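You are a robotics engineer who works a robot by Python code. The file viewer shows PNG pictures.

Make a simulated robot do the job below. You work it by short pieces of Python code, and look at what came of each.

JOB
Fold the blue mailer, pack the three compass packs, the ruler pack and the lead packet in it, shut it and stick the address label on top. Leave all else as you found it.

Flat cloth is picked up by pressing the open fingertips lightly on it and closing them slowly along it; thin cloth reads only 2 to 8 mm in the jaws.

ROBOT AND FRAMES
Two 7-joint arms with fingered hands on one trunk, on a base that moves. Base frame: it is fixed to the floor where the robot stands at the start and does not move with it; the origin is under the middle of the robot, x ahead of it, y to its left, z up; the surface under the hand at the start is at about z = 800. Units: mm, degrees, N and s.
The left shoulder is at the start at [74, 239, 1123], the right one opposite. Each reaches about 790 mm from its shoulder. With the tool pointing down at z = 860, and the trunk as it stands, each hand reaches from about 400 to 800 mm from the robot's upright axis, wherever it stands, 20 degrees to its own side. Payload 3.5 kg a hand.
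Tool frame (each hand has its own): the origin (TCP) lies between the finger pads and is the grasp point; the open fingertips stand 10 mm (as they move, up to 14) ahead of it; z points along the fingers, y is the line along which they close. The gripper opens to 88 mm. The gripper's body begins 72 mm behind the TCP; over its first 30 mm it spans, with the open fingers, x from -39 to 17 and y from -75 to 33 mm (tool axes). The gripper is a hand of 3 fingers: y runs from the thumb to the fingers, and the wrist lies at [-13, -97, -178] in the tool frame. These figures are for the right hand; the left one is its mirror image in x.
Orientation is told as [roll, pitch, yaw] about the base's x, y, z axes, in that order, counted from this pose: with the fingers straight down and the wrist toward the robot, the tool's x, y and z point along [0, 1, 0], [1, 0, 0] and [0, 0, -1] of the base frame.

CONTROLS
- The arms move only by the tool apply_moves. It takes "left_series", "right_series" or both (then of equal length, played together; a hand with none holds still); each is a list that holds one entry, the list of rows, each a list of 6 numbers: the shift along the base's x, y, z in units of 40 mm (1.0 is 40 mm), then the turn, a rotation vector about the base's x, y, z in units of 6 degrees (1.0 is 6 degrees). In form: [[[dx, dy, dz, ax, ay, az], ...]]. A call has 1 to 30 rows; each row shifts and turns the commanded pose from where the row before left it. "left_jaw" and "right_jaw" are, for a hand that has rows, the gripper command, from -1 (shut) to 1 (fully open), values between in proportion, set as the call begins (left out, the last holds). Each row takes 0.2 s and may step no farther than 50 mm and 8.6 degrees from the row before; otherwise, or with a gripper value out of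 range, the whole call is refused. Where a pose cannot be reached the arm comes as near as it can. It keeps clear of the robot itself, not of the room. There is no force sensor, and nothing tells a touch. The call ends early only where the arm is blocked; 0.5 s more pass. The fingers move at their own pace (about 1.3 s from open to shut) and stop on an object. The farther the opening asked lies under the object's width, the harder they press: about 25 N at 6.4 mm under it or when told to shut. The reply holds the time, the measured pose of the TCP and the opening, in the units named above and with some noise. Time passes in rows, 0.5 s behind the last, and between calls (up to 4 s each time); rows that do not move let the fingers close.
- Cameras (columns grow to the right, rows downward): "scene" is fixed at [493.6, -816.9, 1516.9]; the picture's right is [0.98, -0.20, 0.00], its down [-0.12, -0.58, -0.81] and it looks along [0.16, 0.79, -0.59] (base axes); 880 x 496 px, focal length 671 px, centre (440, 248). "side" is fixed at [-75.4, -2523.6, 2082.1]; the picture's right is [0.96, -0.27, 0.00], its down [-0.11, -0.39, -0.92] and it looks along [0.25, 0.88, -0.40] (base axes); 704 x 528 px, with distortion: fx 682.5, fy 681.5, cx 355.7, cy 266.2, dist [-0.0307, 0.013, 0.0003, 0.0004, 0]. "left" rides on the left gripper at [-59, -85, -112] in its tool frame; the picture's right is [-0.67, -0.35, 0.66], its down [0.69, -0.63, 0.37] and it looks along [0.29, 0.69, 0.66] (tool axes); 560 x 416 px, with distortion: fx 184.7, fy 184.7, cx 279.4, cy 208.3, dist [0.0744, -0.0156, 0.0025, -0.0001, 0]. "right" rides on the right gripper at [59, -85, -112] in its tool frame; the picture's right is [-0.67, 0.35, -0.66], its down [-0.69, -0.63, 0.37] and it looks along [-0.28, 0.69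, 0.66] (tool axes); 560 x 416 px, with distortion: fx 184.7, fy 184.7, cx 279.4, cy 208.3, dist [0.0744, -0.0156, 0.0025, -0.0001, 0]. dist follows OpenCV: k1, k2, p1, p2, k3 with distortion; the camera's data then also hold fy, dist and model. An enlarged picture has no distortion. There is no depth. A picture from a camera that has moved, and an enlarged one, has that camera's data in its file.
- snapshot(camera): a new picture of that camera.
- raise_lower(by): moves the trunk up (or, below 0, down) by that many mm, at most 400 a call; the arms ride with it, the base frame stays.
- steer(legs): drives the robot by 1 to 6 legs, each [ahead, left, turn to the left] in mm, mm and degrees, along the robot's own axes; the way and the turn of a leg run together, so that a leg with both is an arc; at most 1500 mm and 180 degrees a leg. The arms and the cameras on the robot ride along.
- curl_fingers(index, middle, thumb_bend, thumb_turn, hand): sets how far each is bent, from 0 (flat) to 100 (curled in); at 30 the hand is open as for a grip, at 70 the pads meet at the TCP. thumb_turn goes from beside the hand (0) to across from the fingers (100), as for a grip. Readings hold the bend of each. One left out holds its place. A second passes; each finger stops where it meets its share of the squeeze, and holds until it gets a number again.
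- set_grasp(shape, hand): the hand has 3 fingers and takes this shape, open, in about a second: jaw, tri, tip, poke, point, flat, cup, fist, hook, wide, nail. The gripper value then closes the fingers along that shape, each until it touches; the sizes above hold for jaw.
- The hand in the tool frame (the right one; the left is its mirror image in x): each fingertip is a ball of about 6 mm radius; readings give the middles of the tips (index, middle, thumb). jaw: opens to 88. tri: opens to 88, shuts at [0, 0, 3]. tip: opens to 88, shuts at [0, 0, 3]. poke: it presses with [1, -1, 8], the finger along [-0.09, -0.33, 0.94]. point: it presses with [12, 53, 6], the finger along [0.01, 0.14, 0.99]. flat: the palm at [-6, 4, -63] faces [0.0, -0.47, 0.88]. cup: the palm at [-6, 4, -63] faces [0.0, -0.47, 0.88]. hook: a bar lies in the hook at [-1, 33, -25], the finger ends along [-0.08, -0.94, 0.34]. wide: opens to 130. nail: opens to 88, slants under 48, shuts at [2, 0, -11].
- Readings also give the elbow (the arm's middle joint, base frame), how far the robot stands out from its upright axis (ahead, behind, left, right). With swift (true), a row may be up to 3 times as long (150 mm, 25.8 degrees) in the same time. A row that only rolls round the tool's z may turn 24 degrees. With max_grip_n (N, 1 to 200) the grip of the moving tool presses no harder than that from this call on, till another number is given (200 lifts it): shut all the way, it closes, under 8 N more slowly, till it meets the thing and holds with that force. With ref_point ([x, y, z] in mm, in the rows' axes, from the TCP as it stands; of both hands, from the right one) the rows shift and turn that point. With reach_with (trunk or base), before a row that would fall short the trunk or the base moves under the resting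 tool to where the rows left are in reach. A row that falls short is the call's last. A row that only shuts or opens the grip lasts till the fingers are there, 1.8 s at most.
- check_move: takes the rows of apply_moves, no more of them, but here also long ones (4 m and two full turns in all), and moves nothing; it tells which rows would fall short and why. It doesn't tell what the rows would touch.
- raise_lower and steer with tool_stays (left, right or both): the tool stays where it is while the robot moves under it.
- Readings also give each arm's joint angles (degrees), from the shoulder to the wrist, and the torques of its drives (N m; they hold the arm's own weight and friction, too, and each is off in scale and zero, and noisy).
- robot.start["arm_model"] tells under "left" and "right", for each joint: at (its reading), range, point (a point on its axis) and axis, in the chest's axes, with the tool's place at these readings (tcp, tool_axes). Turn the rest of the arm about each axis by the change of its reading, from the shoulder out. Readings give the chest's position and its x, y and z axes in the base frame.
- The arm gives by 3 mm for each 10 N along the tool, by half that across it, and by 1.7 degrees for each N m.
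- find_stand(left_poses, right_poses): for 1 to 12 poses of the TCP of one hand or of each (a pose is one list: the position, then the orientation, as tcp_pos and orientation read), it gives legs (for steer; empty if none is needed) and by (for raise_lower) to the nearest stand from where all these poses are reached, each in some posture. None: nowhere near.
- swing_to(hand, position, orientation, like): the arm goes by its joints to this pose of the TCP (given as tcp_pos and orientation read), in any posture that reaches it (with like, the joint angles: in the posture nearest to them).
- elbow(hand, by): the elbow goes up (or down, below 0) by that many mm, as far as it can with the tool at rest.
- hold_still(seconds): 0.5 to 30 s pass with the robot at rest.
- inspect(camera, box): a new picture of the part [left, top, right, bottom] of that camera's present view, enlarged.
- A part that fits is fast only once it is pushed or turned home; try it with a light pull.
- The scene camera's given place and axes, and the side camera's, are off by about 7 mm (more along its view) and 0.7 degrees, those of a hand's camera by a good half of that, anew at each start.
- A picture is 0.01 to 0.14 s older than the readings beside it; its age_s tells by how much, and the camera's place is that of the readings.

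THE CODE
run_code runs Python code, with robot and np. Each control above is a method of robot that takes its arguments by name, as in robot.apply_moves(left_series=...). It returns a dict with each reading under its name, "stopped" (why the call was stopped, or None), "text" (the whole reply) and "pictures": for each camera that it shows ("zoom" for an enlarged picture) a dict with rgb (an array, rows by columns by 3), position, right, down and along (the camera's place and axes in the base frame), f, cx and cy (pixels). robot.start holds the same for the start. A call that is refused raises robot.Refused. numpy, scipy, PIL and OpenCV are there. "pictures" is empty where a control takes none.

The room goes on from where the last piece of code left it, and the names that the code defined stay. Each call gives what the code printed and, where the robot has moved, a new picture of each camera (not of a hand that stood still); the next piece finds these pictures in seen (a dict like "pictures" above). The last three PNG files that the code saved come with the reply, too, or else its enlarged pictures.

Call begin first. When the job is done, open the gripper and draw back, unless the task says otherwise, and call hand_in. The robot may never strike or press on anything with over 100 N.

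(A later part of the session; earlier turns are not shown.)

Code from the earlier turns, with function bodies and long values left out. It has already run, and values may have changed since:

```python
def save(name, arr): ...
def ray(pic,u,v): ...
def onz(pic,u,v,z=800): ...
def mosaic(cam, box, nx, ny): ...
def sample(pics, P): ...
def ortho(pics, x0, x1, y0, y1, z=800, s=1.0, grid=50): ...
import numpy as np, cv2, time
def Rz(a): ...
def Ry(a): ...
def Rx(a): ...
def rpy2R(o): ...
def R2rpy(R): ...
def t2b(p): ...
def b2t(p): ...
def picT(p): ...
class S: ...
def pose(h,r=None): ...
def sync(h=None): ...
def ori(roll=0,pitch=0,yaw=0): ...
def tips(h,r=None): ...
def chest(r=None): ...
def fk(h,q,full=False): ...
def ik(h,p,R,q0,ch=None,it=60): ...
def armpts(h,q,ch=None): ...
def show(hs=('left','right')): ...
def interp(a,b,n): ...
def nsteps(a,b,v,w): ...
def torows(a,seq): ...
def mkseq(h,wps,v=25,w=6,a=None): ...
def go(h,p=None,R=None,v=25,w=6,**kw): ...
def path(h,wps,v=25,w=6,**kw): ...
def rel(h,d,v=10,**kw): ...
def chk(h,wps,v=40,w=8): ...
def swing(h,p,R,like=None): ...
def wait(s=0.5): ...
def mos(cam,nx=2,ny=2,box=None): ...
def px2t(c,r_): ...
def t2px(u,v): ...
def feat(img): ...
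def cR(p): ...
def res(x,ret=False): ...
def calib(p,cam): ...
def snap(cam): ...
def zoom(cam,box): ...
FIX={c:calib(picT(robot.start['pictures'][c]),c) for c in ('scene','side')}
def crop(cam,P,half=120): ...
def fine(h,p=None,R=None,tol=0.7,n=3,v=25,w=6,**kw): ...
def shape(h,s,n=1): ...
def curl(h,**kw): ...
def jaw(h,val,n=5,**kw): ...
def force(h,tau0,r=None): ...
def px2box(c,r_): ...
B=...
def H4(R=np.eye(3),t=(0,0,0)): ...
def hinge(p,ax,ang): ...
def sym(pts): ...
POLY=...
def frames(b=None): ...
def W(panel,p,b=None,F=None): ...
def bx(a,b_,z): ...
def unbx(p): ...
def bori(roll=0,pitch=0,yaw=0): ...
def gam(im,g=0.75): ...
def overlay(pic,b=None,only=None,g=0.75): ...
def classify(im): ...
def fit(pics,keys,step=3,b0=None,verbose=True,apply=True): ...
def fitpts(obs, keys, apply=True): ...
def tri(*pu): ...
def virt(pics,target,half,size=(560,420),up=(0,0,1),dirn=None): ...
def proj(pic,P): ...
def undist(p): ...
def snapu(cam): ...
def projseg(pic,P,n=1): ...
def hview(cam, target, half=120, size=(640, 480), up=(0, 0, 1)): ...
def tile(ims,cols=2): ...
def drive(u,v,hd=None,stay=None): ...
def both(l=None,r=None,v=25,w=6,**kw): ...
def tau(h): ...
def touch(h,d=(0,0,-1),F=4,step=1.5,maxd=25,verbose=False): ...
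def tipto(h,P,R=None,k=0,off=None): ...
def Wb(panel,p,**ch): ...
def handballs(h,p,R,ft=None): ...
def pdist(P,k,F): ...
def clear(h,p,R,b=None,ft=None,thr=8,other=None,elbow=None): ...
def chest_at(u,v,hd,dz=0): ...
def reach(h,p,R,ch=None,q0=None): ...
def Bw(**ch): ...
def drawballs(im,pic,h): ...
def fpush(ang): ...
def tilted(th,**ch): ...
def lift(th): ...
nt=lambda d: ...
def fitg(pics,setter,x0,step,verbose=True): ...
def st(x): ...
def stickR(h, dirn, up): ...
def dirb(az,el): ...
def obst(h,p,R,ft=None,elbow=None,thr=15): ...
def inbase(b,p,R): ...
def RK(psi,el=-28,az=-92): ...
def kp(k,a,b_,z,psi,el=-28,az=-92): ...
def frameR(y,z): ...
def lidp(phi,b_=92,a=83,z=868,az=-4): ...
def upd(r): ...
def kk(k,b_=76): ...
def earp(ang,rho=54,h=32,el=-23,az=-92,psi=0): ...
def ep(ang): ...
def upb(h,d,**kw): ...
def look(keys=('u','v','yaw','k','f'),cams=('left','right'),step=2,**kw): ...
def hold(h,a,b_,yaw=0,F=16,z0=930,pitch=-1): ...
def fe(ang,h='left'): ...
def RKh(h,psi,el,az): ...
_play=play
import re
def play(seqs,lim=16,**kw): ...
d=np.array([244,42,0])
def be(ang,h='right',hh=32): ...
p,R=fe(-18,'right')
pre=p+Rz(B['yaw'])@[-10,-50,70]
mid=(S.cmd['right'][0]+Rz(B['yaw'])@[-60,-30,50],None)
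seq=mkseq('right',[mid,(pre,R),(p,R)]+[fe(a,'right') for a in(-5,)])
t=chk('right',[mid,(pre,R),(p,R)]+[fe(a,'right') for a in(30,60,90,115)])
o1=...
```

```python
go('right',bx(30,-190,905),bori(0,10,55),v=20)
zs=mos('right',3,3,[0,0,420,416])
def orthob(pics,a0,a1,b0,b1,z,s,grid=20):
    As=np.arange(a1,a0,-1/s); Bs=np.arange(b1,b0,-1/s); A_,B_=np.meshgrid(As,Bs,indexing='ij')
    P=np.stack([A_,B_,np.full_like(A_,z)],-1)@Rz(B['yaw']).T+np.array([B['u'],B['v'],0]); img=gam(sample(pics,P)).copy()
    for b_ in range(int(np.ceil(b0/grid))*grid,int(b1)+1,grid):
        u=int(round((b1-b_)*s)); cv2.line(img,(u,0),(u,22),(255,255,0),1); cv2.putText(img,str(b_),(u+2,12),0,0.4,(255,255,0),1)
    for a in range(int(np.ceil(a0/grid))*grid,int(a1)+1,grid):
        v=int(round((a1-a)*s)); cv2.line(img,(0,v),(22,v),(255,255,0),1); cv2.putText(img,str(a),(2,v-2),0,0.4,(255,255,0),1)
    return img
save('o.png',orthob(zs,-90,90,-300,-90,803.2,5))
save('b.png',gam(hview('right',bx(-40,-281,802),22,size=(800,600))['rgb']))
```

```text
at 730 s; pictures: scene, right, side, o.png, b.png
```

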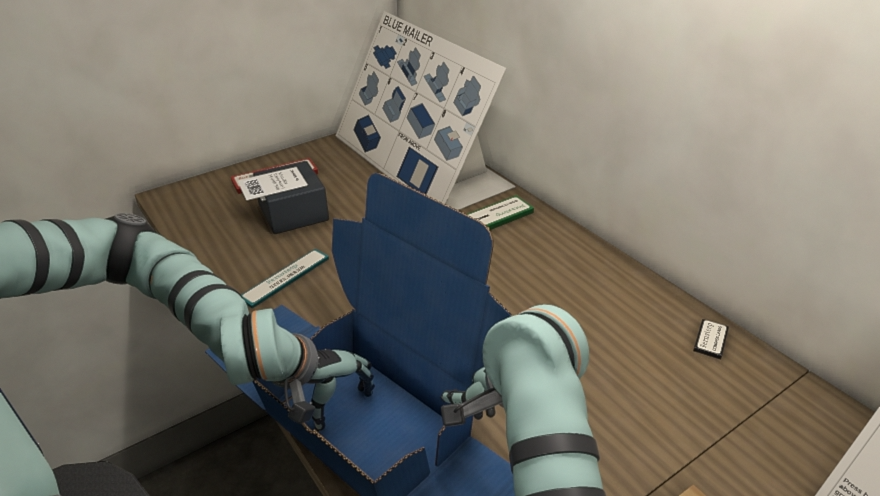

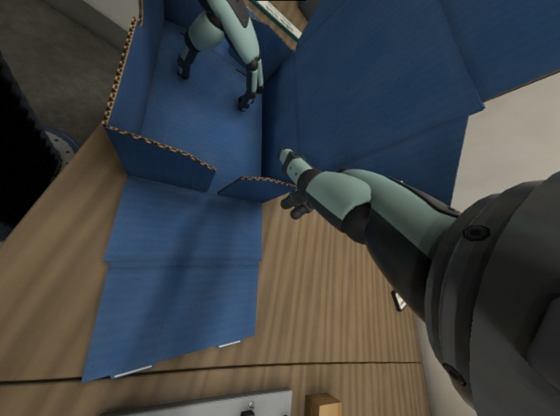

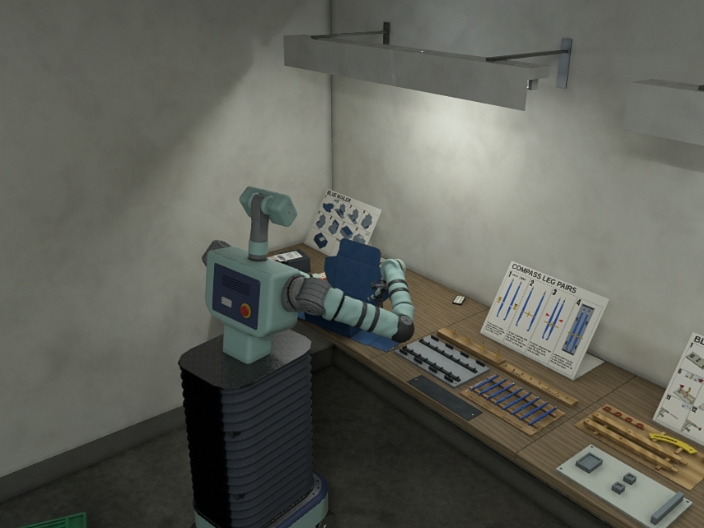

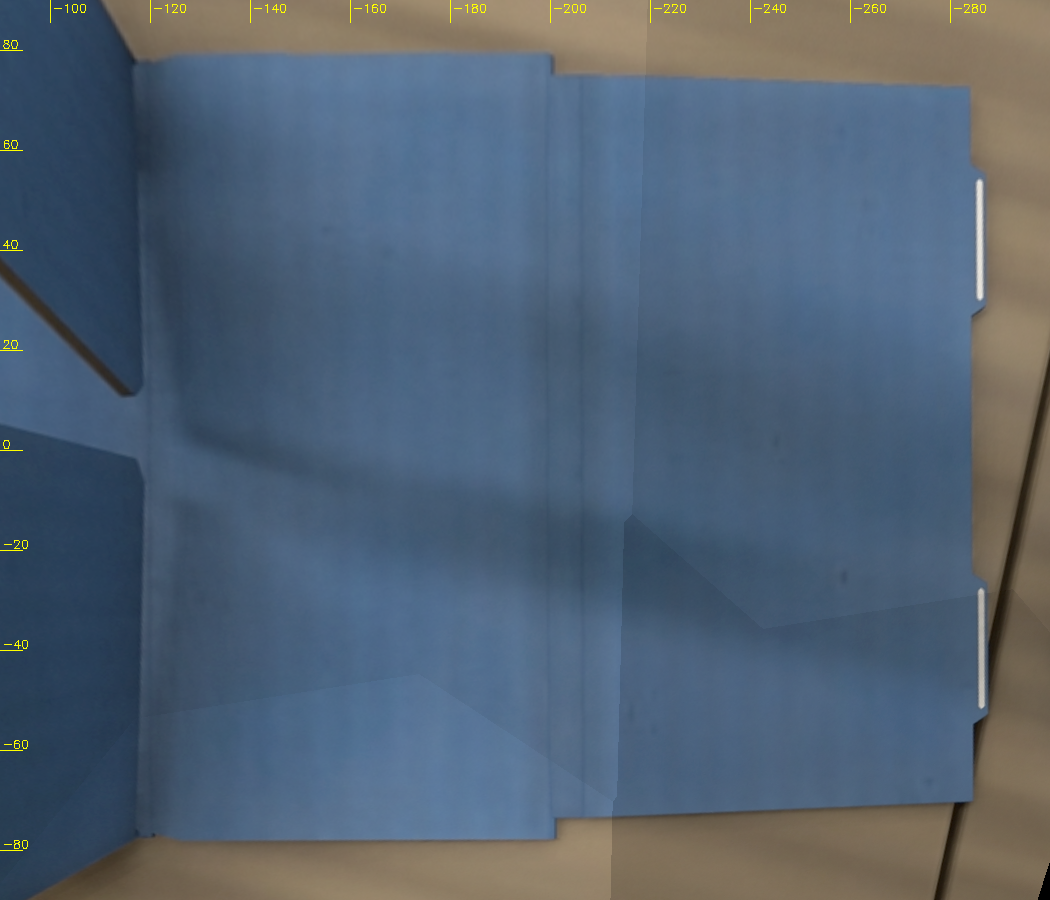

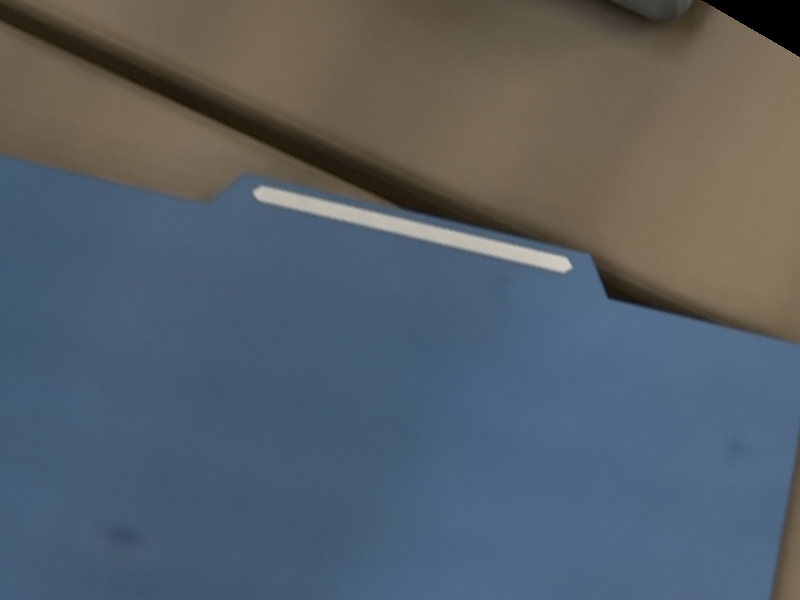

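```python
for s,n in((1,'L'),(-1,'R')):
    POLY['i'+n]=[(a,s*b) for a,b in [(-73,203.7),(-70.2,280.7),(-53,280.7),(-52,283.7),(-27,283.7),(-26,280.7),(26,280.7),(27,283.7),(52,283.7),(53,280.7),(70.2,280.7),(73,203.7)]]
go('right',bx(-20,-230,960),bori(0,-10,30),v=20)
shape('right','jaw',1); jaw('right',0.55,5)
upb('left',[0,0,15],v=8); upb('left',[5,0,110],v=15)
go('left',bx(-30,200,975),bori(0,-20,-50),v=20)
go('right',bx(-20,-100,945),bori(0,-3,5),v=20)
ps=look(('u','v','yaw','k','f'))
hold('right',-8,-45)
shape('left','nail',1); jaw('left',0.0,7); curl('left',index=10,middle=10); wait(0.5); print(S.r['left_fingertips'])
def sw(ang,h='left',rho=272,a=-57,dz=-7.6,pit=-25):
    s=1 if h=='left' else -1; n=h[0].upper()
    return tipto(h,Wb('i'+n,[a,s*rho,dz],**{'s'+n:ang}),bori(0,pit,-s*90),k=2)
wp=[sw(0,rho=305,dz=60),sw(0,rho=305,dz=-13),sw(0,rho=271,dz=-13)]+[sw(a,rho=271-min(a,40)*0.2,pit=-25-a*0.12) for a in(5,20,40,60,75)]
for w,a in zip(wp,(0,0,0,5,20,40,60,75)):
    q,e,el=reach('left',*w,q0=[10,30,10,110,130,-100,-40]); print(a,q,e,el,clear('left',*w,Bw(sL=a),thr=8,other=pose('right')+(None,)),obst('left',*w,elbow=el))
print(chk('left',wp)); show()
```

```text
fit {'u': 382.8, 'v': -415.9, 'yaw': 11.1, 'k': 82.5, 'f': 87.2} 8371
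touch right went 15.0 at [ 385.5 -462.3  813. ] F [ 1.6  0.3 19.1]
[[-7.3, 58.4, -5.5], [8.8, 37.4, -4.0], [0.0, -28.5, -12.0]]
0 [15, 44, 6, 103, 141, -109, -34] 0.2 [-22.5 -20.3 913. ] {} {}
0 [13, 37, 4, 94, 135, -111, -44] 0.0 [-26.2 -48.7 887.2] {'midT-iL': 0, 'midT-table': 6} {}
0 [13, 34, 2, 98, 130, -108, -42] 0.2 [-21.6 -63.  877. ] {'midT-sL': 6, 'midT-pL': 1, 'midT-iL': 0, 'thb-iL': 4, 'thbT-iL': 5, 'midT-table': 3} {}
5 [14, 36, 3, 100, 132, -107, -39] 0.2 [-20.7 -56.  882.2] {'thb-iL': 0, 'thbT-iL': 0} {}
20 [15, 38, 3, 105, 135, -106, -34] 0.1 [-15.4 -45.7 890.7] {'thb-iL': 3, 'thbT-iL': 0} {}
40 [18, 39, 3, 110, 136, -102, -28] 0.1 [ -0.5 -42.2 896.1] {'thbT-iL': 0} {}
60 [22, 37, 1, 115, 133, -98, -21] 0.0 [ 21.6 -48.6 896.1] {'thbT-iL': 0} {}
75 [25, 34, -2, 117, 129, -95, -18] 0.0 [ 40.4 -62.1 891.6] {'thbT-iL': 0} {}
every row is in reach
left fingertips at the last pose, as now bent (base frame): [[418.0, -190.0, 984.0], [422.0, -167.0, 972.0], [380.0, -124.0, 942.0]]
left [ 314.  -221.1  977.4] [ -0.2 -20.2 -39. ]  err [-1.4  1.5  2.4] 0.3 w 72.0 bend [25.0, 44.0, 38.0, 100.0] q [29, 90, -22, 136, 87, -36, 21]
right [ 384.3 -460.6  812. ] [-0.1 -0.6 11.3]  err [0.8 1.7 6.8] 0.5 w 64.8 bend [40.0, 41.0, 41.0, 99.0] q [52, 34, -60, 119, 56, -115, 115]
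at 760 s; pictures: scene, right, left, side, 956_zoom.png
```

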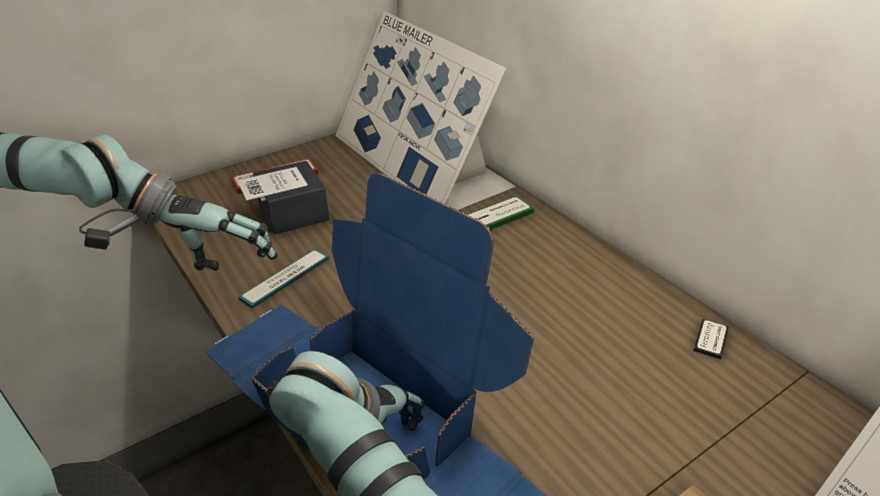

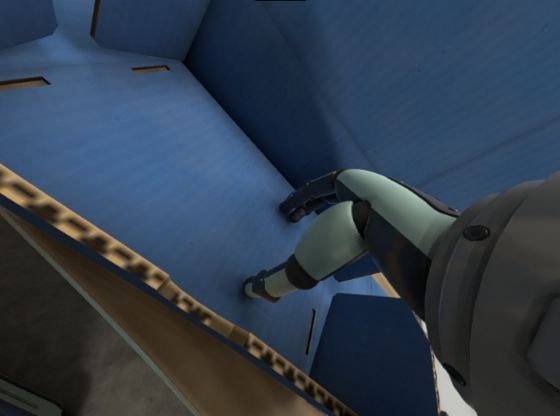

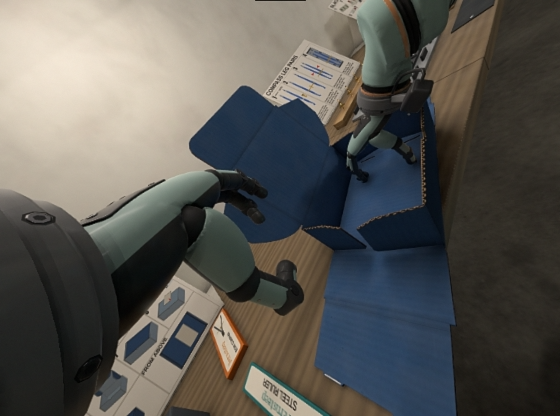

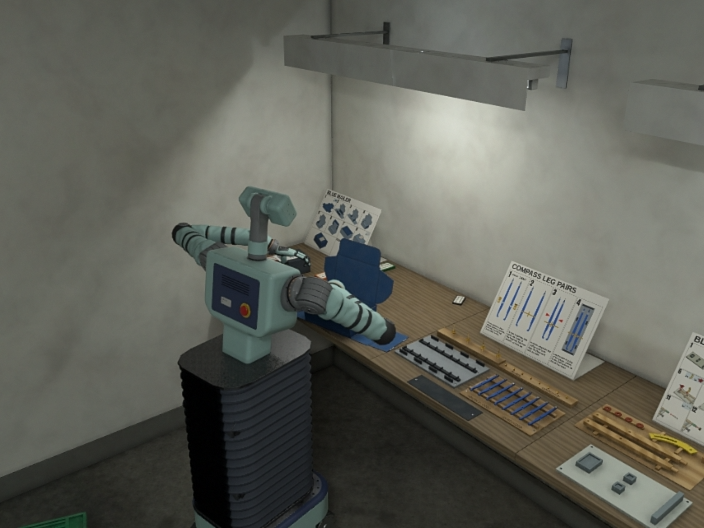

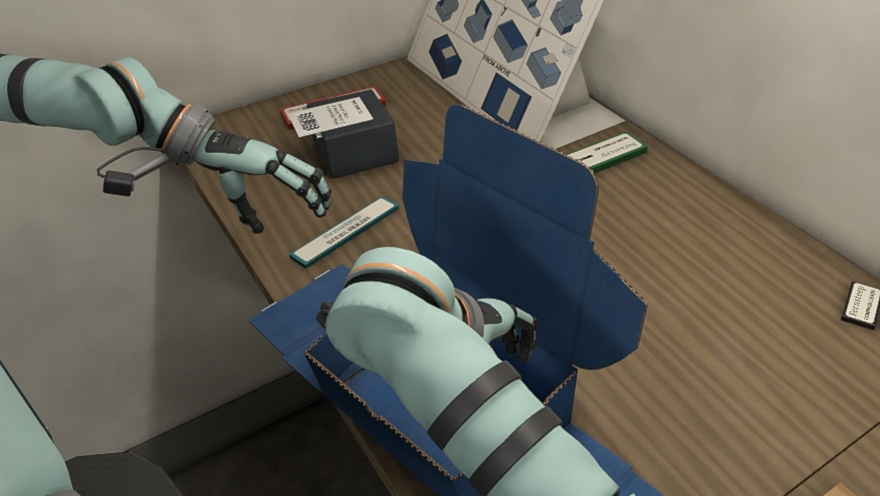

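```python
curl('left',index=10,middle=10); wait(1); print(S.r['left_fingertips'])
def sw(ang,h='left',rho=272,a=-59,dz=-7.6,pit=-25):
    s=1 if h=='left' else -1; n=h[0].upper()
    return tipto(h,Wb('i'+n,[a,s*rho,dz],**{'s'+n:ang}),bori(0,pit,-s*90),k=2)
go('left',*sw(0,rho=305,dz=60),v=20); fine('left',*sw(0,rho=303,dz=-13),v=12); print(unbx(tips('left')[2]),tips('left')[2])
fine('left',*sw(0,rho=271,dz=-13),v=6); t0=tau('left')
for a in(5,12,20,30,40):
    go('left',*sw(a,rho=271-min(a,40)*0.2,pit=-25-a*0.12),v=6); print(a,force('left',t0))
save('b.png',tile([overlay(crop('scene',bx(0,170,860),130),Bw(sL=38,iL=5)),overlay(hview('left',bx(-30,200,860),110),Bw(sL=38,iL=5))])); show()
```

```text
[[-8.2, 71.7, -10.7], [8.7, 76.8, -6.2], [0.0, -28.5, -12.0]]
[-58.6 301.1 788.2] [ 267.3 -131.7  788.2]
5 [-0.6  1.3  0.8]
12 [ 0.5 -0.5 -0.3]
20 [-0.3  0.2 -0.5]
30 [ 0.3 -0.2 -0.8]
40 [-0.9 -1.  -0.9]
left [ 287.1 -226.1  895.5] [  0.1 -29.8 -79.1]  err [1.5 2.4 1.2] 0.2 w 86.0 bend [9.0, 11.0, 38.0, 100.0] q [22, 66, -20, 112, 146, -69, -53]
right [ 384.2 -460.7  812. ] [-0.1 -0.6 11.3]  err [0.7 1.6 6.8] 0.5 w 64.5 bend [40.0, 41.0, 41.0, 99.0] q [52, 34, -60, 119, 56, -115, 115]
at 777 s; pictures: scene, left, side, b.png
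```

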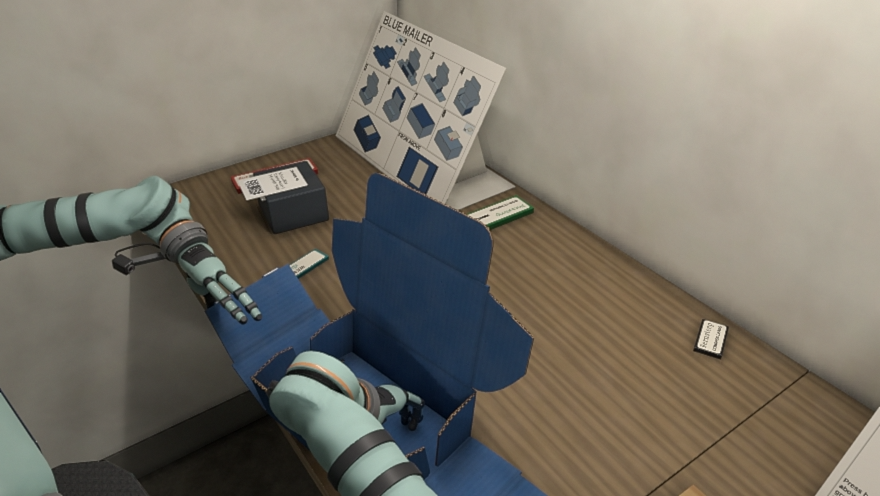

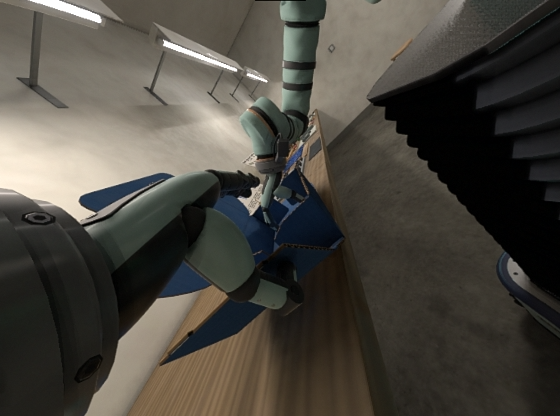

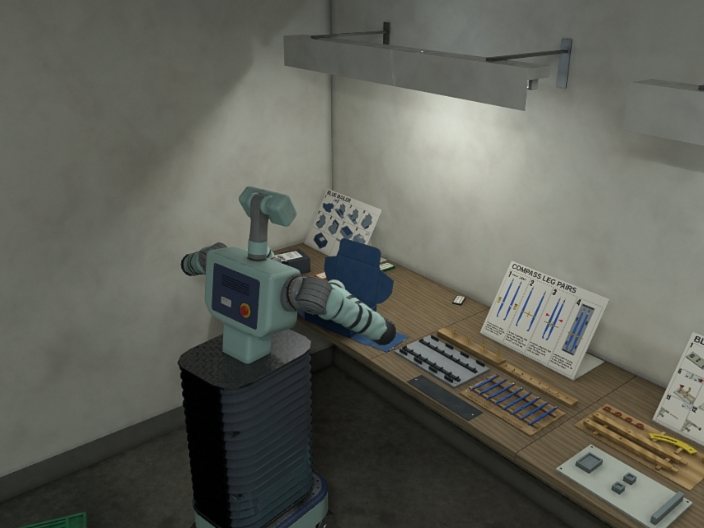

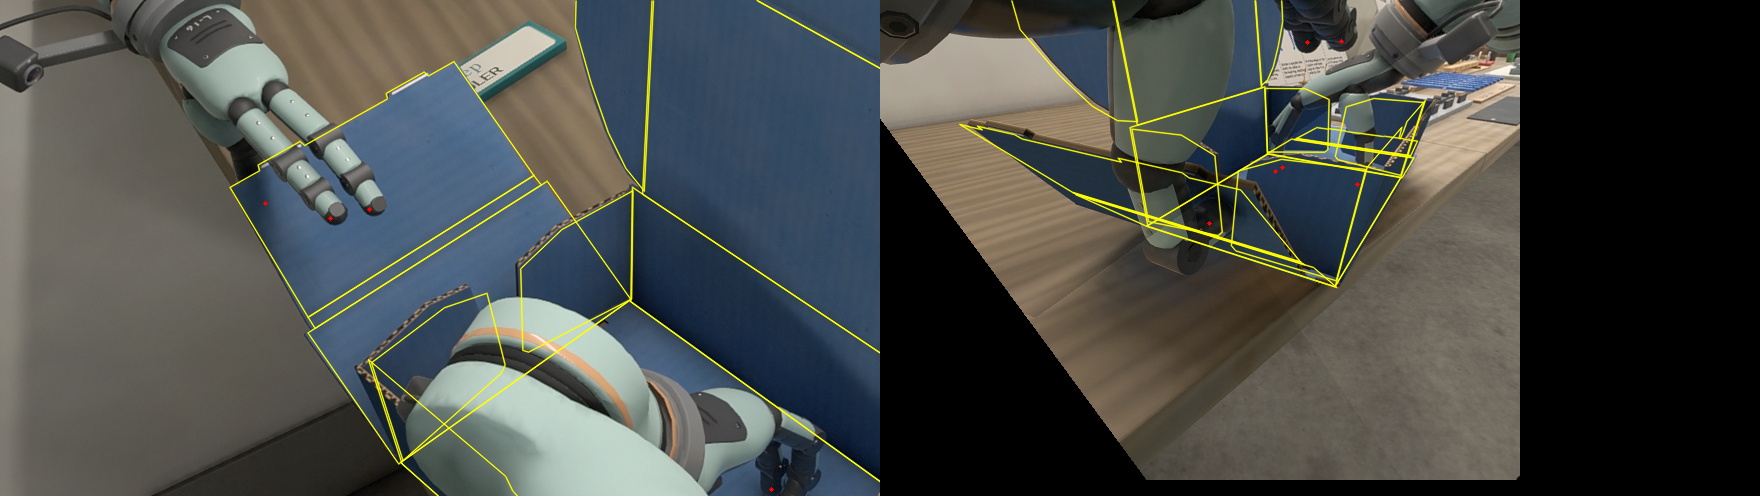

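```python
B.update(f=83,eFL=82)
path('left',[sw(a,rho=263,a=-59+(a-40)*0.5,pit=-25-a*0.12) for a in(50,60,70,78,85)],v=6); print(force('left',t0))
o1=overlay(crop('scene',bx(0,140,880),130),Bw(sL=80,pL=5,iL=5))
path('left',[sw(a,rho=263,a=-40,pit=-25-a*0.12) for a in(75,65,55,46)],v=6)
upb('left',[0,35,0],v=10); upb('left',[0,40,60],v=15)
ps=[crop('scene',bx(0,140,880),170),snapu('left')]
fit(ps,['sL','iL'],step=3,b0=Bw(sL=55,iL=2))
save('b.png',tile([o1,overlay(ps[0])])); show()
```

```text
[-2.2  4.8  0.6]
fit {'sL': 44.4, 'iL': 7.6} 5126
left [ 291.9 -159.7  968.4] [ -0.  -30.7 -78.8]  err [0.2 1.2 2. ] 0.2 w 85.8 bend [9.0, 11.0, 38.0, 100.0] q [21, 70, -6, 105, 160, -86, -45]
right [ 384.  -460.6  812. ] [-0.1 -0.6 11.3]  err [0.5 1.7 6.8] 0.5 w 64.5 bend [40.0, 41.0, 41.0, 99.0] q [52, 34, -60, 118, 55, -115, 114]
at 788 s; pictures: scene, left, side, b.png
```

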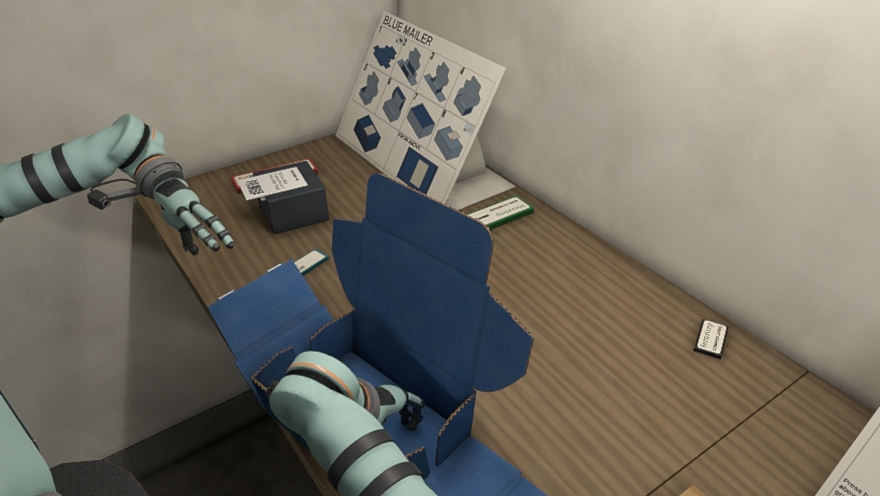

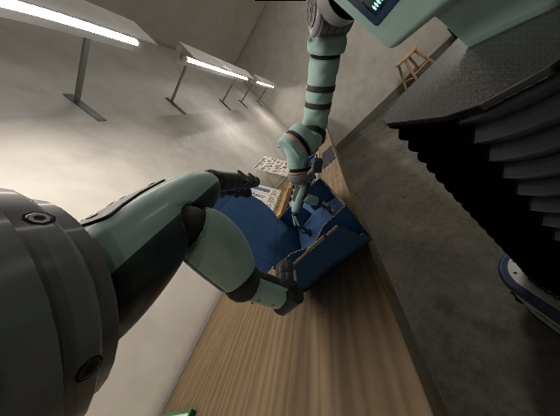

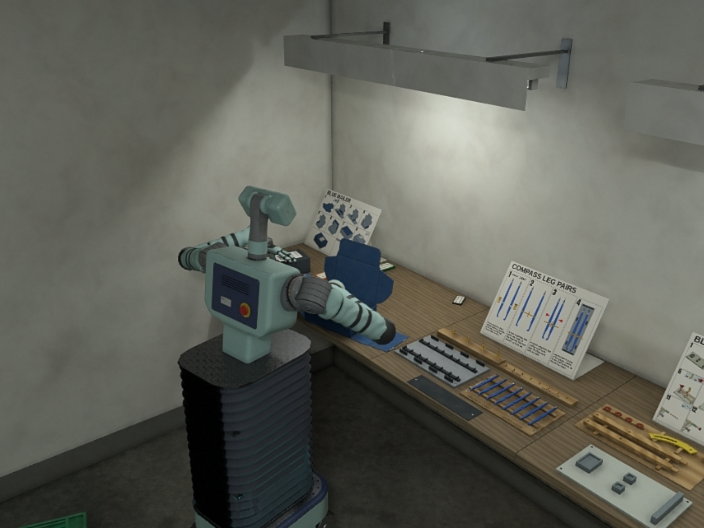

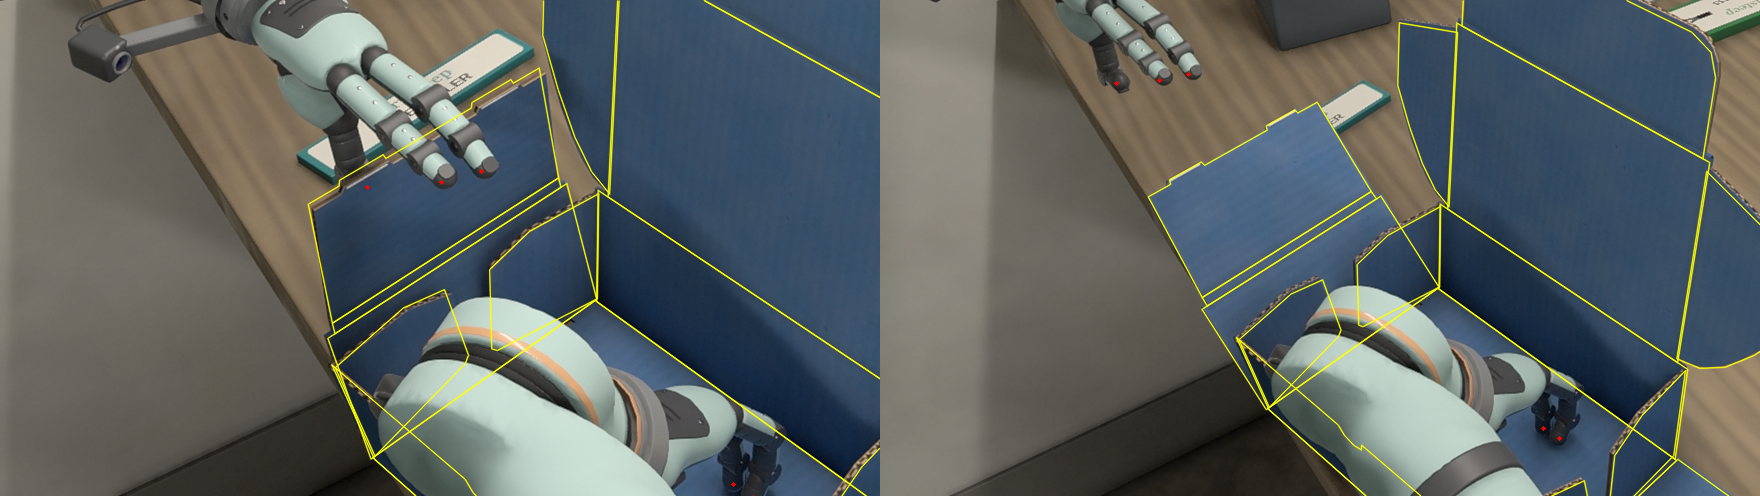

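```python
upb('left',[0,20,25],v=15); shape('left','jaw',2); print(S.r['left_fingertips'])
def jawtips(h,D):
    m=1 if h=='right' else -1
    return [[5.3*m,D/2,3],[-8.9*m,D/2,3],[0.3*m,-D/2,2.3]]
def rollstate(h,s,th):
    n=h[0].upper(); return Bw(**{'s'+n:s,'p'+n:th/2+min(th,180-th,40)*0.2,'i'+n:th/2-min(th,180-th,40)*0.2})
def rollp(h,s,th,r,pit=None,D=None,a=-6,zt=None,gap=0,dz=-7.6):
    sg=1 if h=='left' else -1; n=h[0].upper(); b=rollstate(h,s,th)
    P=W('i'+n,[a,sg*(203.7+r),dz],b)
    if D is None:
        Q=unbx(P); db=124.1+gap-sg*Q[1]; D=db/np.cos(np.radians(pit))
    p,R=tipto(h,P,bori(0,pit,-sg*90),off=[0,D/2,3])
    return p,R,D,b
RP=[(36,8,68,-50,99),(45,8,68,-50,99),(55,20,68,-50,99),(70,25,64,-50,99),(90,30,58,-48,99),(90,50,55,-40,99),(90,70,54,-30,99),(90,90,52,-20,None),(90,110,50,-10,None),(90,130,47,-3,None),(90,150,44,0,None),(90,165,42,0,None),(90,180,42,0,None)]
q0=[10,30,10,110,130,-100,-40]
for x in RP:
    p,R,D,b=rollp('left',*x); ft=jawtips('left',D); q,e,el=reach('left',p,R,q0=q0); 
    print(x,round(D),q,e,'tip',unbx(p+R@ft[0])[1:],'thb',unbx(p+R@ft[2])[1:],clear('left',p,R,b if x[0]>40 else B,ft,thr=5,other=pose('right')+(None,)),obst('left',p,R,ft,el))
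```

```text
near limit left [ 21.  71.  -1. 104. 164. -92. -41.]
[[-5.1, 49.2, 2.5], [8.7, 50.0, 2.0], [0.9, -51.2, 1.4]]
(36, 8, 68, -50, 99) 99 [23, 37, 5, 75, 162, -117, -47] 0.0 tip [240.8 895.1] thb [305.  819.7] {} {}
(45, 8, 68, -50, 99) 99 [23, 37, 6, 81, 159, -113, -44] 0.2 tip [224.7 913.4] thb [288.8 838. ] {'idx-iL': 1, 'idxT-iL': 0, 'mid-iL': -2, 'midT-iL': 0} {}
(55, 20, 68, -50, 99) 99 [23, 34, 6, 88, 154, -108, -41] 0.0 tip [190.  937.5] thb [254.2 862.1] {'idx-iL': 5, 'idxT-iL': 0, 'mid-iL': 3, 'midT-iL': 0} {}
(70, 25, 64, -50, 99) 99 [24, 30, 4, 94, 146, -102, -38] 0.0 tip [146.3 948.4] thb [210.5 873. ] {'idxT-iL': 0, 'midT-iL': 0} {}
(90, 30, 58, -48, 99) 99 [26, 24, 1, 97, 136, -97, -37] 0.0 tip [ 91.7 942.4] thb [158.4 869.3] {'idxT-iL': 0, 'midT-iL': 0} {}
(90, 50, 55, -40, 99) 99 [28, 25, -3, 100, 128, -97, -32] 0.0 tip [ 75.6 928.9] thb [151.9 865.8] {'idxT-iL': 0, 'midT-iL': 0} {}
(90, 70, 54, -30, 99) 99 [30, 28, -7, 103, 121, -97, -25] 0.0 tip [ 63.8 912.6] thb [149.9 863.7] {'idxT-iL': 0, 'midT-iL': 0} {}
(90, 90, 52, -20, None) 69 [35, 29, -14, 105, 113, -98, -17] 0.2 tip [ 59.1 893.7] thb [124.3 870.7] {'thbT-eFL': -2, 'thbT-sL': 0, 'idxT-iL': 0, 'midT-iL': 0} {}
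(90, 110, 50, -10, None) 64 [39, 31, -19, 106, 109, -102, -10] 0.0 tip [ 60.9 875.2] thb [124.2 864.7] {'thb-eFL': 4, 'thbT-eFL': -2, 'thbT-sL': 0, 'idxT-iL': 0, 'midT-iL': 0} {}
(90, 130, 47, -3, None) 55 [41, 32, -23, 106, 106, -105, -5] 0.1 tip [ 69.2 859.7] thb [124.1 857.5] {'thb-eFL': 2, 'thbT-eFL': -3, 'thbT-sL': 0, 'idxT-iL': 0, 'midT-iL': 0} {}
(90, 150, 44, 0, None) 43 [42, 32, -25, 105, 105, -106, -5] 0.2 tip [ 81.3 848.8] thb [124.1 849.5] {'thb-eFL': 2, 'thbT-eFL': -4, 'thbT-sL': 0, 'idxT-iL': 0, 'midT-iL': 0} {}
(90, 165, 42, 0, None) 32 [41, 33, -24, 105, 105, -106, -6] 0.2 tip [ 91.6 844. ] thb [124.1 844.7] {'thb-eFL': 2, 'thbT-eFL': -5, 'thbT-sL': 0, 'idxT-iL': 0, 'midT-iL': 0} {}
(90, 180, 42, 0, None) 22 [40, 33, -23, 105, 105, -106, -7] 0.1 tip [102.2 840.1] thb [124.1 840.8] {'thb-eFL': 2, 'thbT-eFL': -5, 'thbT-sL': 0, 'idxT-iL': 0, 'midT-iL': 0} {}
at 791 s; pictures: scene, left, side
```

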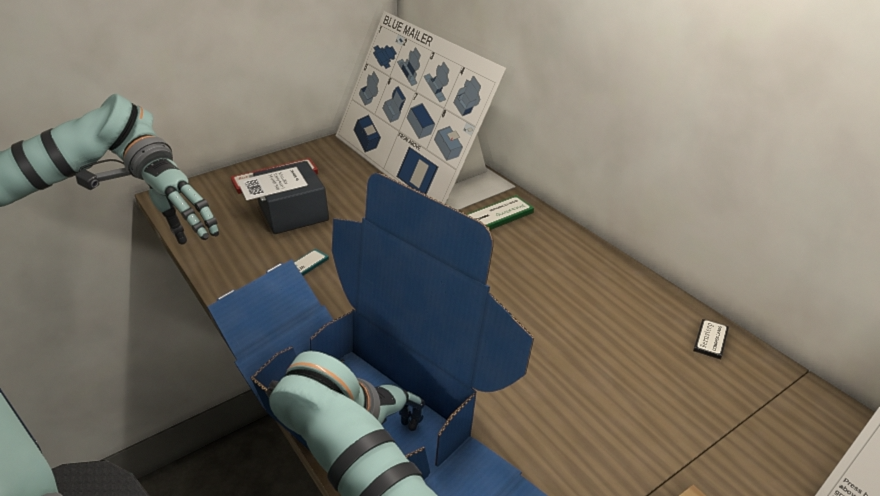

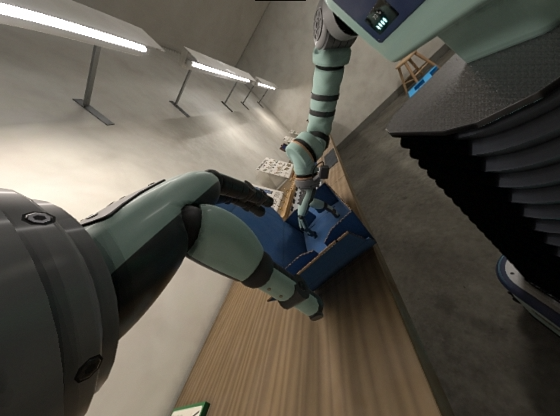

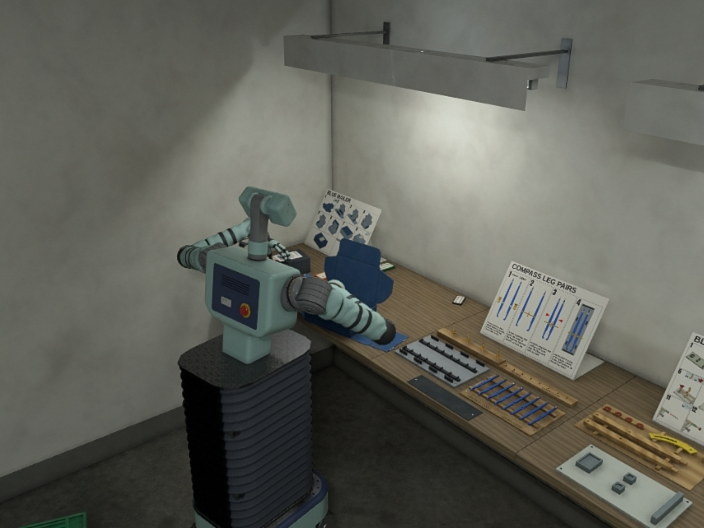

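```python
def rollp(h,s,th,r,pit=None,D=None,yaw=90,a=-6,gap=0,dz=-7.6):
    sg=1 if h=='left' else -1; n=h[0].upper(); b=rollstate(h,s,th)
    P=W('i'+n,[a,sg*(203.7+r),dz],b)
    if D is None:
        Q=unbx(P); db=124.1+gap-sg*Q[1]; D=db/np.cos(np.radians(pit))
    p,R=tipto(h,P,bori(0,pit,-sg*yaw),off=[-1.8*(-sg),D/2,3])
    return p,R,D,b
RA=[(35,8,67,-50,99,75),(45,8,67,-50,99,77),(52,18,67,-50,99,80),(60,23,66,-50,99,83),(70,25,64,-50,99,87),(80,28,61,-50,99,90),(90,30,58,-48,99,90),(90,50,55,-40,99,90),(90,70,54,-30,99,90)]
ws=[rollp('left',*x)[:2] for x in RA]
pre=(ws[0][0]+Rz(B['yaw'])@[0,25,30],ws[0][1])
print([c for c in [clear('left',*w,thr=4) for w in mkseq('left',[pre,ws[0]])] if c]); t=chk('left',[pre]+ws); print(t)
go('left',*pre,v=20); fine('left',*ws[0],v=10); t0=tau('left')
for x,w in list(zip(RA,ws))[1:]:
    go('left',*w,v=6,w=3); print(x,force('left',t0),S.r['left_fingertips'][:2])
b=rollstate('left',90,70)
save('b.png',tile([overlay(crop('scene',bx(0,100,880),110),b),overlay(hview('left',bx(-50,100,870),80),b),overlay(hview('right',bx(0,100,870),100),b),overlay(crop('side',bx(0,100,880),130),b)])); show()
```

```text
[]
every row is in reach
left fingertips at the last pose, as now bent (base frame): [[472.0, -179.0, 915.0], [484.0, -171.0, 914.0], [426.0, -104.0, 866.0]]
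(45, 8, 67, -50, 99, 77) [ 2.1 -1.7 -1. ] [[-5.0, 48.9, 1.7], [8.7, 50.0, 2.0]]
(52, 18, 67, -50, 99, 80) [ 0.5 -0.7 -0.9] [[-5.0, 48.9, 1.7], [8.7, 50.0, 2.0]]
(60, 23, 66, -50, 99, 83) [ 0.7 -0.8 -0.9] [[-5.0, 48.9, 1.7], [8.7, 50.0, 2.0]]
(70, 25, 64, -50, 99, 87) [-1.4  1.4 -0.1] [[-5.0, 48.9, 1.7], [8.7, 50.0, 2.0]]
(80, 28, 61, -50, 99, 90) [-1.9  2.2  0.1] [[-5.0, 48.9, 1.7], [9.3, 49.3, 4.1]]
(90, 30, 58, -48, 99, 90) [-0.2  1.5  0. ] [[-5.0, 48.9, 1.7], [8.2, 50.1, 3.8]]
(90, 50, 55, -40, 99, 90) [-0.7  0.5  2. ] [[-5.0, 48.9, 1.7], [9.3, 51.2, 2.4]]
(90, 70, 54, -30, 99, 90) [-1.1 -1.2  2. ] [[-5.0, 48.9, 1.7], [9.0, 50.2, 2.7]]
left [ 355.3 -310.9  892.4] [ -0.1 -30.7 -78.8]  err [0.9 0.4 1.9] 0.7 w 87.3 bend [30.0, 30.0, 29.0, 97.0] q [33, 41, -19, 105, 125, -79, -34]
right [ 384.3 -460.8  811.9] [-0.1 -0.6 11.3]  err [0.8 1.5 6.7] 0.5 w 64.8 bend [40.0, 41.0, 41.0, 99.0] q [52, 34, -60, 119, 56, -116, 115]
at 806 s; pictures: scene, left, side, b.png
```

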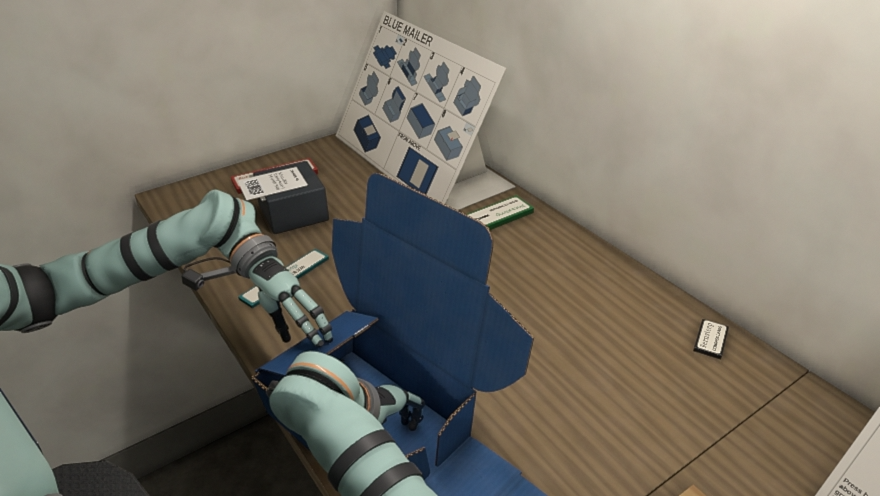

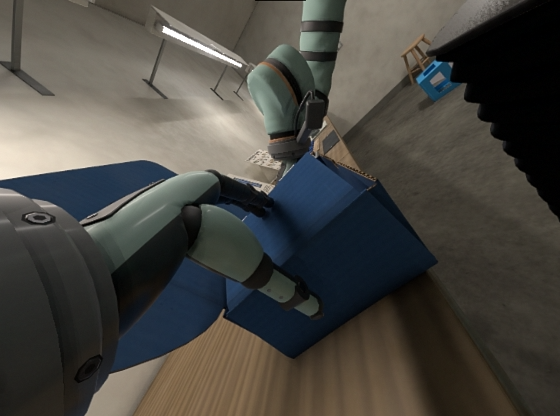

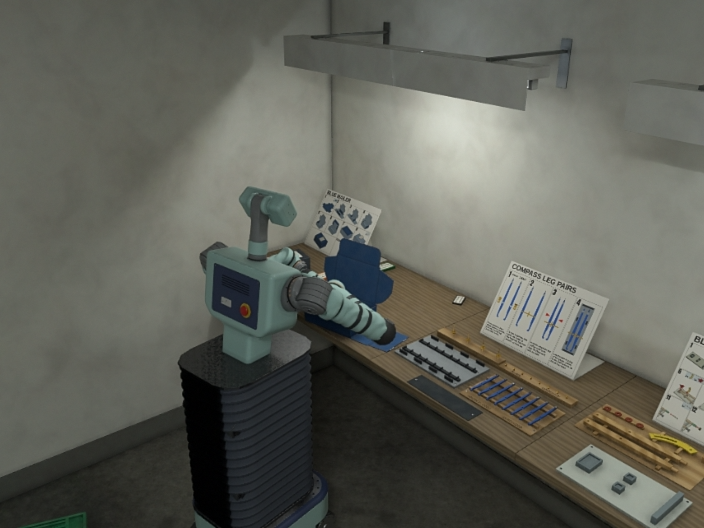

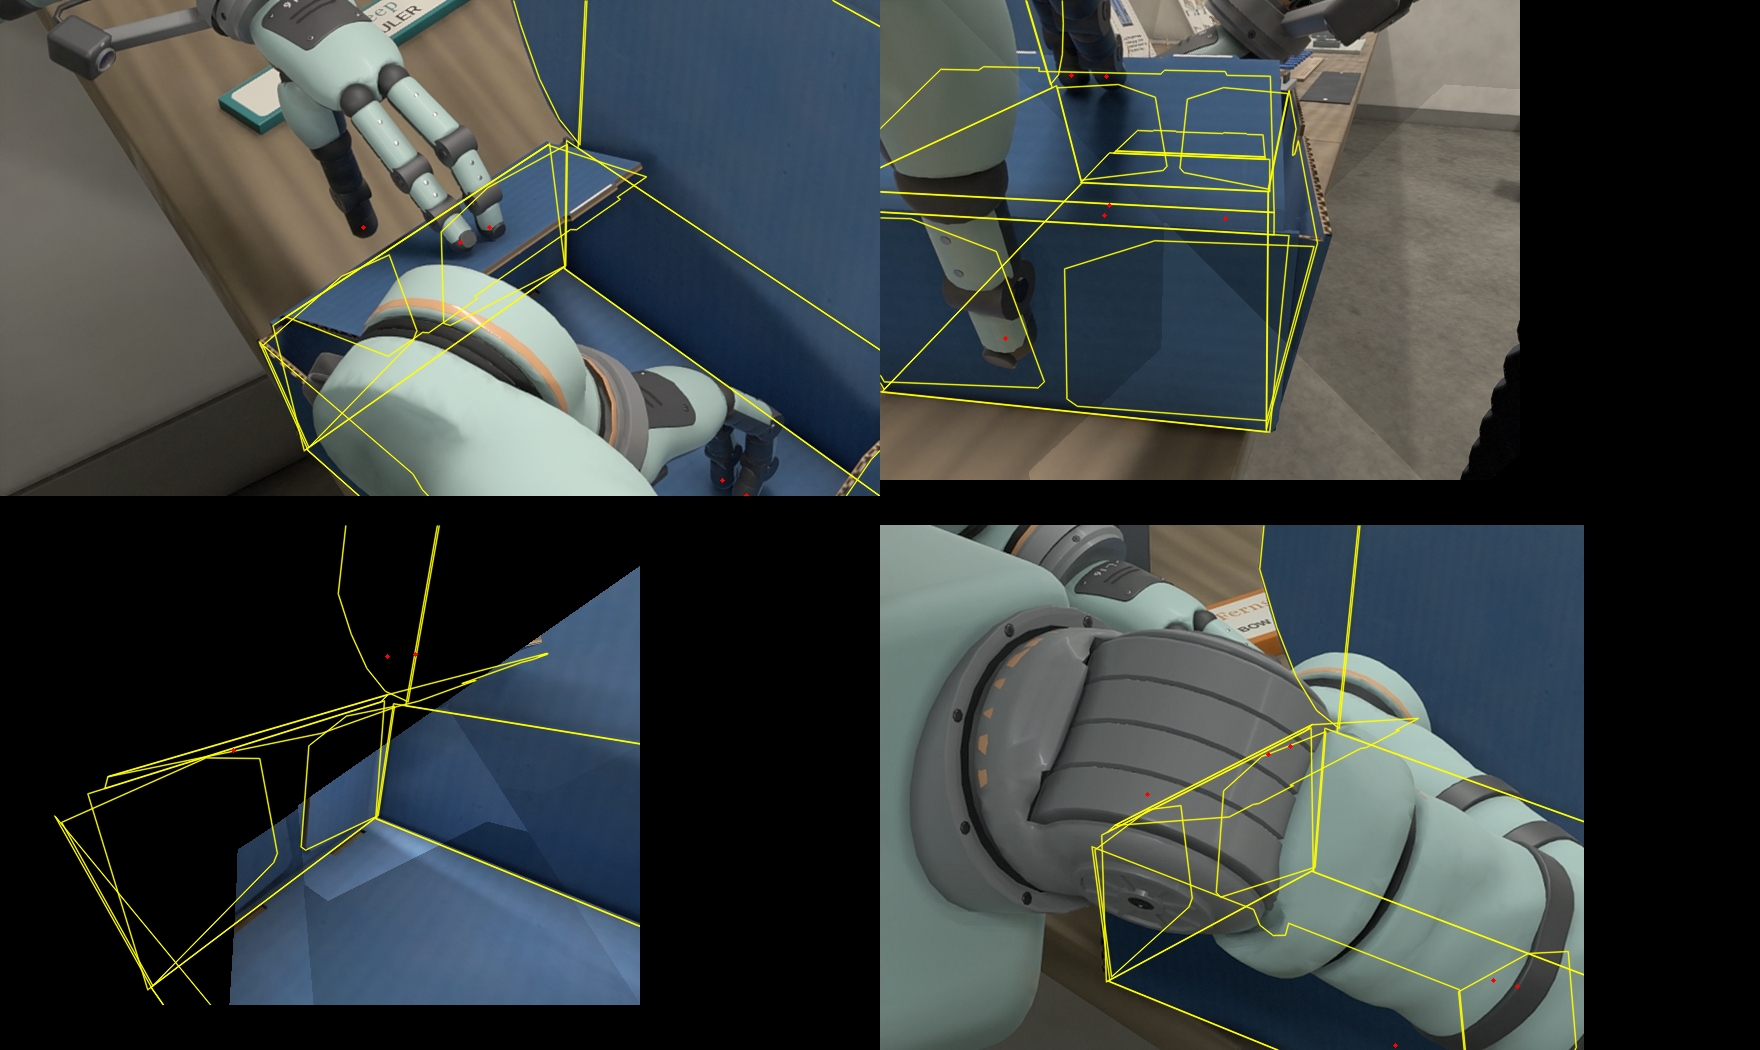

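```python
jv=lambda D:float(np.clip((D-12)/44-1,-1,1))
def rstep(h,x,**kw):
    p,R,D,b=rollp(h,*x,**kw); r=play({h:interp(S.cmd[h],(p,R),max(2,nsteps(S.cmd[h],(p,R),5,3)))},**{h+'_jaw':jv(D)})
    T=[unbx(t) for t in tips(h)]; print(x,round(D),'F',force(h,t0),'idx',T[0][1:],'mid',T[1][1:],'thb',T[2][1:]); return b
for x in[(90,78,54,-26,88),(90,85,53,-23,78),(90,92,52,-19,None),(90,110,50,-10,None),(90,120,49,-6,None),(90,130,47,-3,None)]: b=rstep('left',x)
def pics4(b,P,half=100,cams=('scene','left','right')):
    return [overlay(crop(c,P,half) if c in FIX else hview(c,P,half*0.85),b) for c in cams]
save('b.png',tile(pics4(b,bx(0,100,860)))); show()
```

```text
(90, 78, 54, -26, 88) 88 F [-2.5 -0.3  1.5] idx [ 62.  907.1] mid [ 60.3 908.2] thb [141.7 867.9]
(90, 85, 53, -23, 78) 78 F [-2.7 -0.4  1.7] idx [ 59.8 899.6] mid [ 58.5 899.8] thb [130.6 868.7]
(90, 92, 52, -19, None) 69 F [-2.8  1.1  1.2] idx [ 66. 891.] mid [ 63.3 891.9] thb [122.7 872.2]
(90, 110, 50, -10, None) 64 F [-3.3 -0.5  0.1] idx [ 60.  878.4] mid [ 59.4 877.8] thb [124.3 867.9]
(90, 120, 49, -6, None) 60 F [-3.   0.4  1.8] idx [ 67.8 868.7] mid [ 66.1 869.3] thb [122.2 863.8]
(90, 130, 47, -3, None) 55 F [-1.6 -1.   0.9] idx [ 70.7 861.6] mid [ 69.4 862.8] thb [121.7 860.9]
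left [ 356.7 -322.1  864.2] [ -0.3  -3.2 -78.6]  err [0.2 0.3 3. ] 0.5 w 41.2 bend [51.0, 50.0, 52.0, 100.0] q [48, 45, -37, 108, 108, -86, -9]
right [ 384.2 -460.9  812. ] [-0.1 -0.6 11.3]  err [0.7 1.4 6.8] 0.5 w 64.8 bend [40.0, 40.0, 41.0, 99.0] q [52, 34, -60, 119, 56, -116, 115]
at 812 s; pictures: scene, left, side, b.png
```

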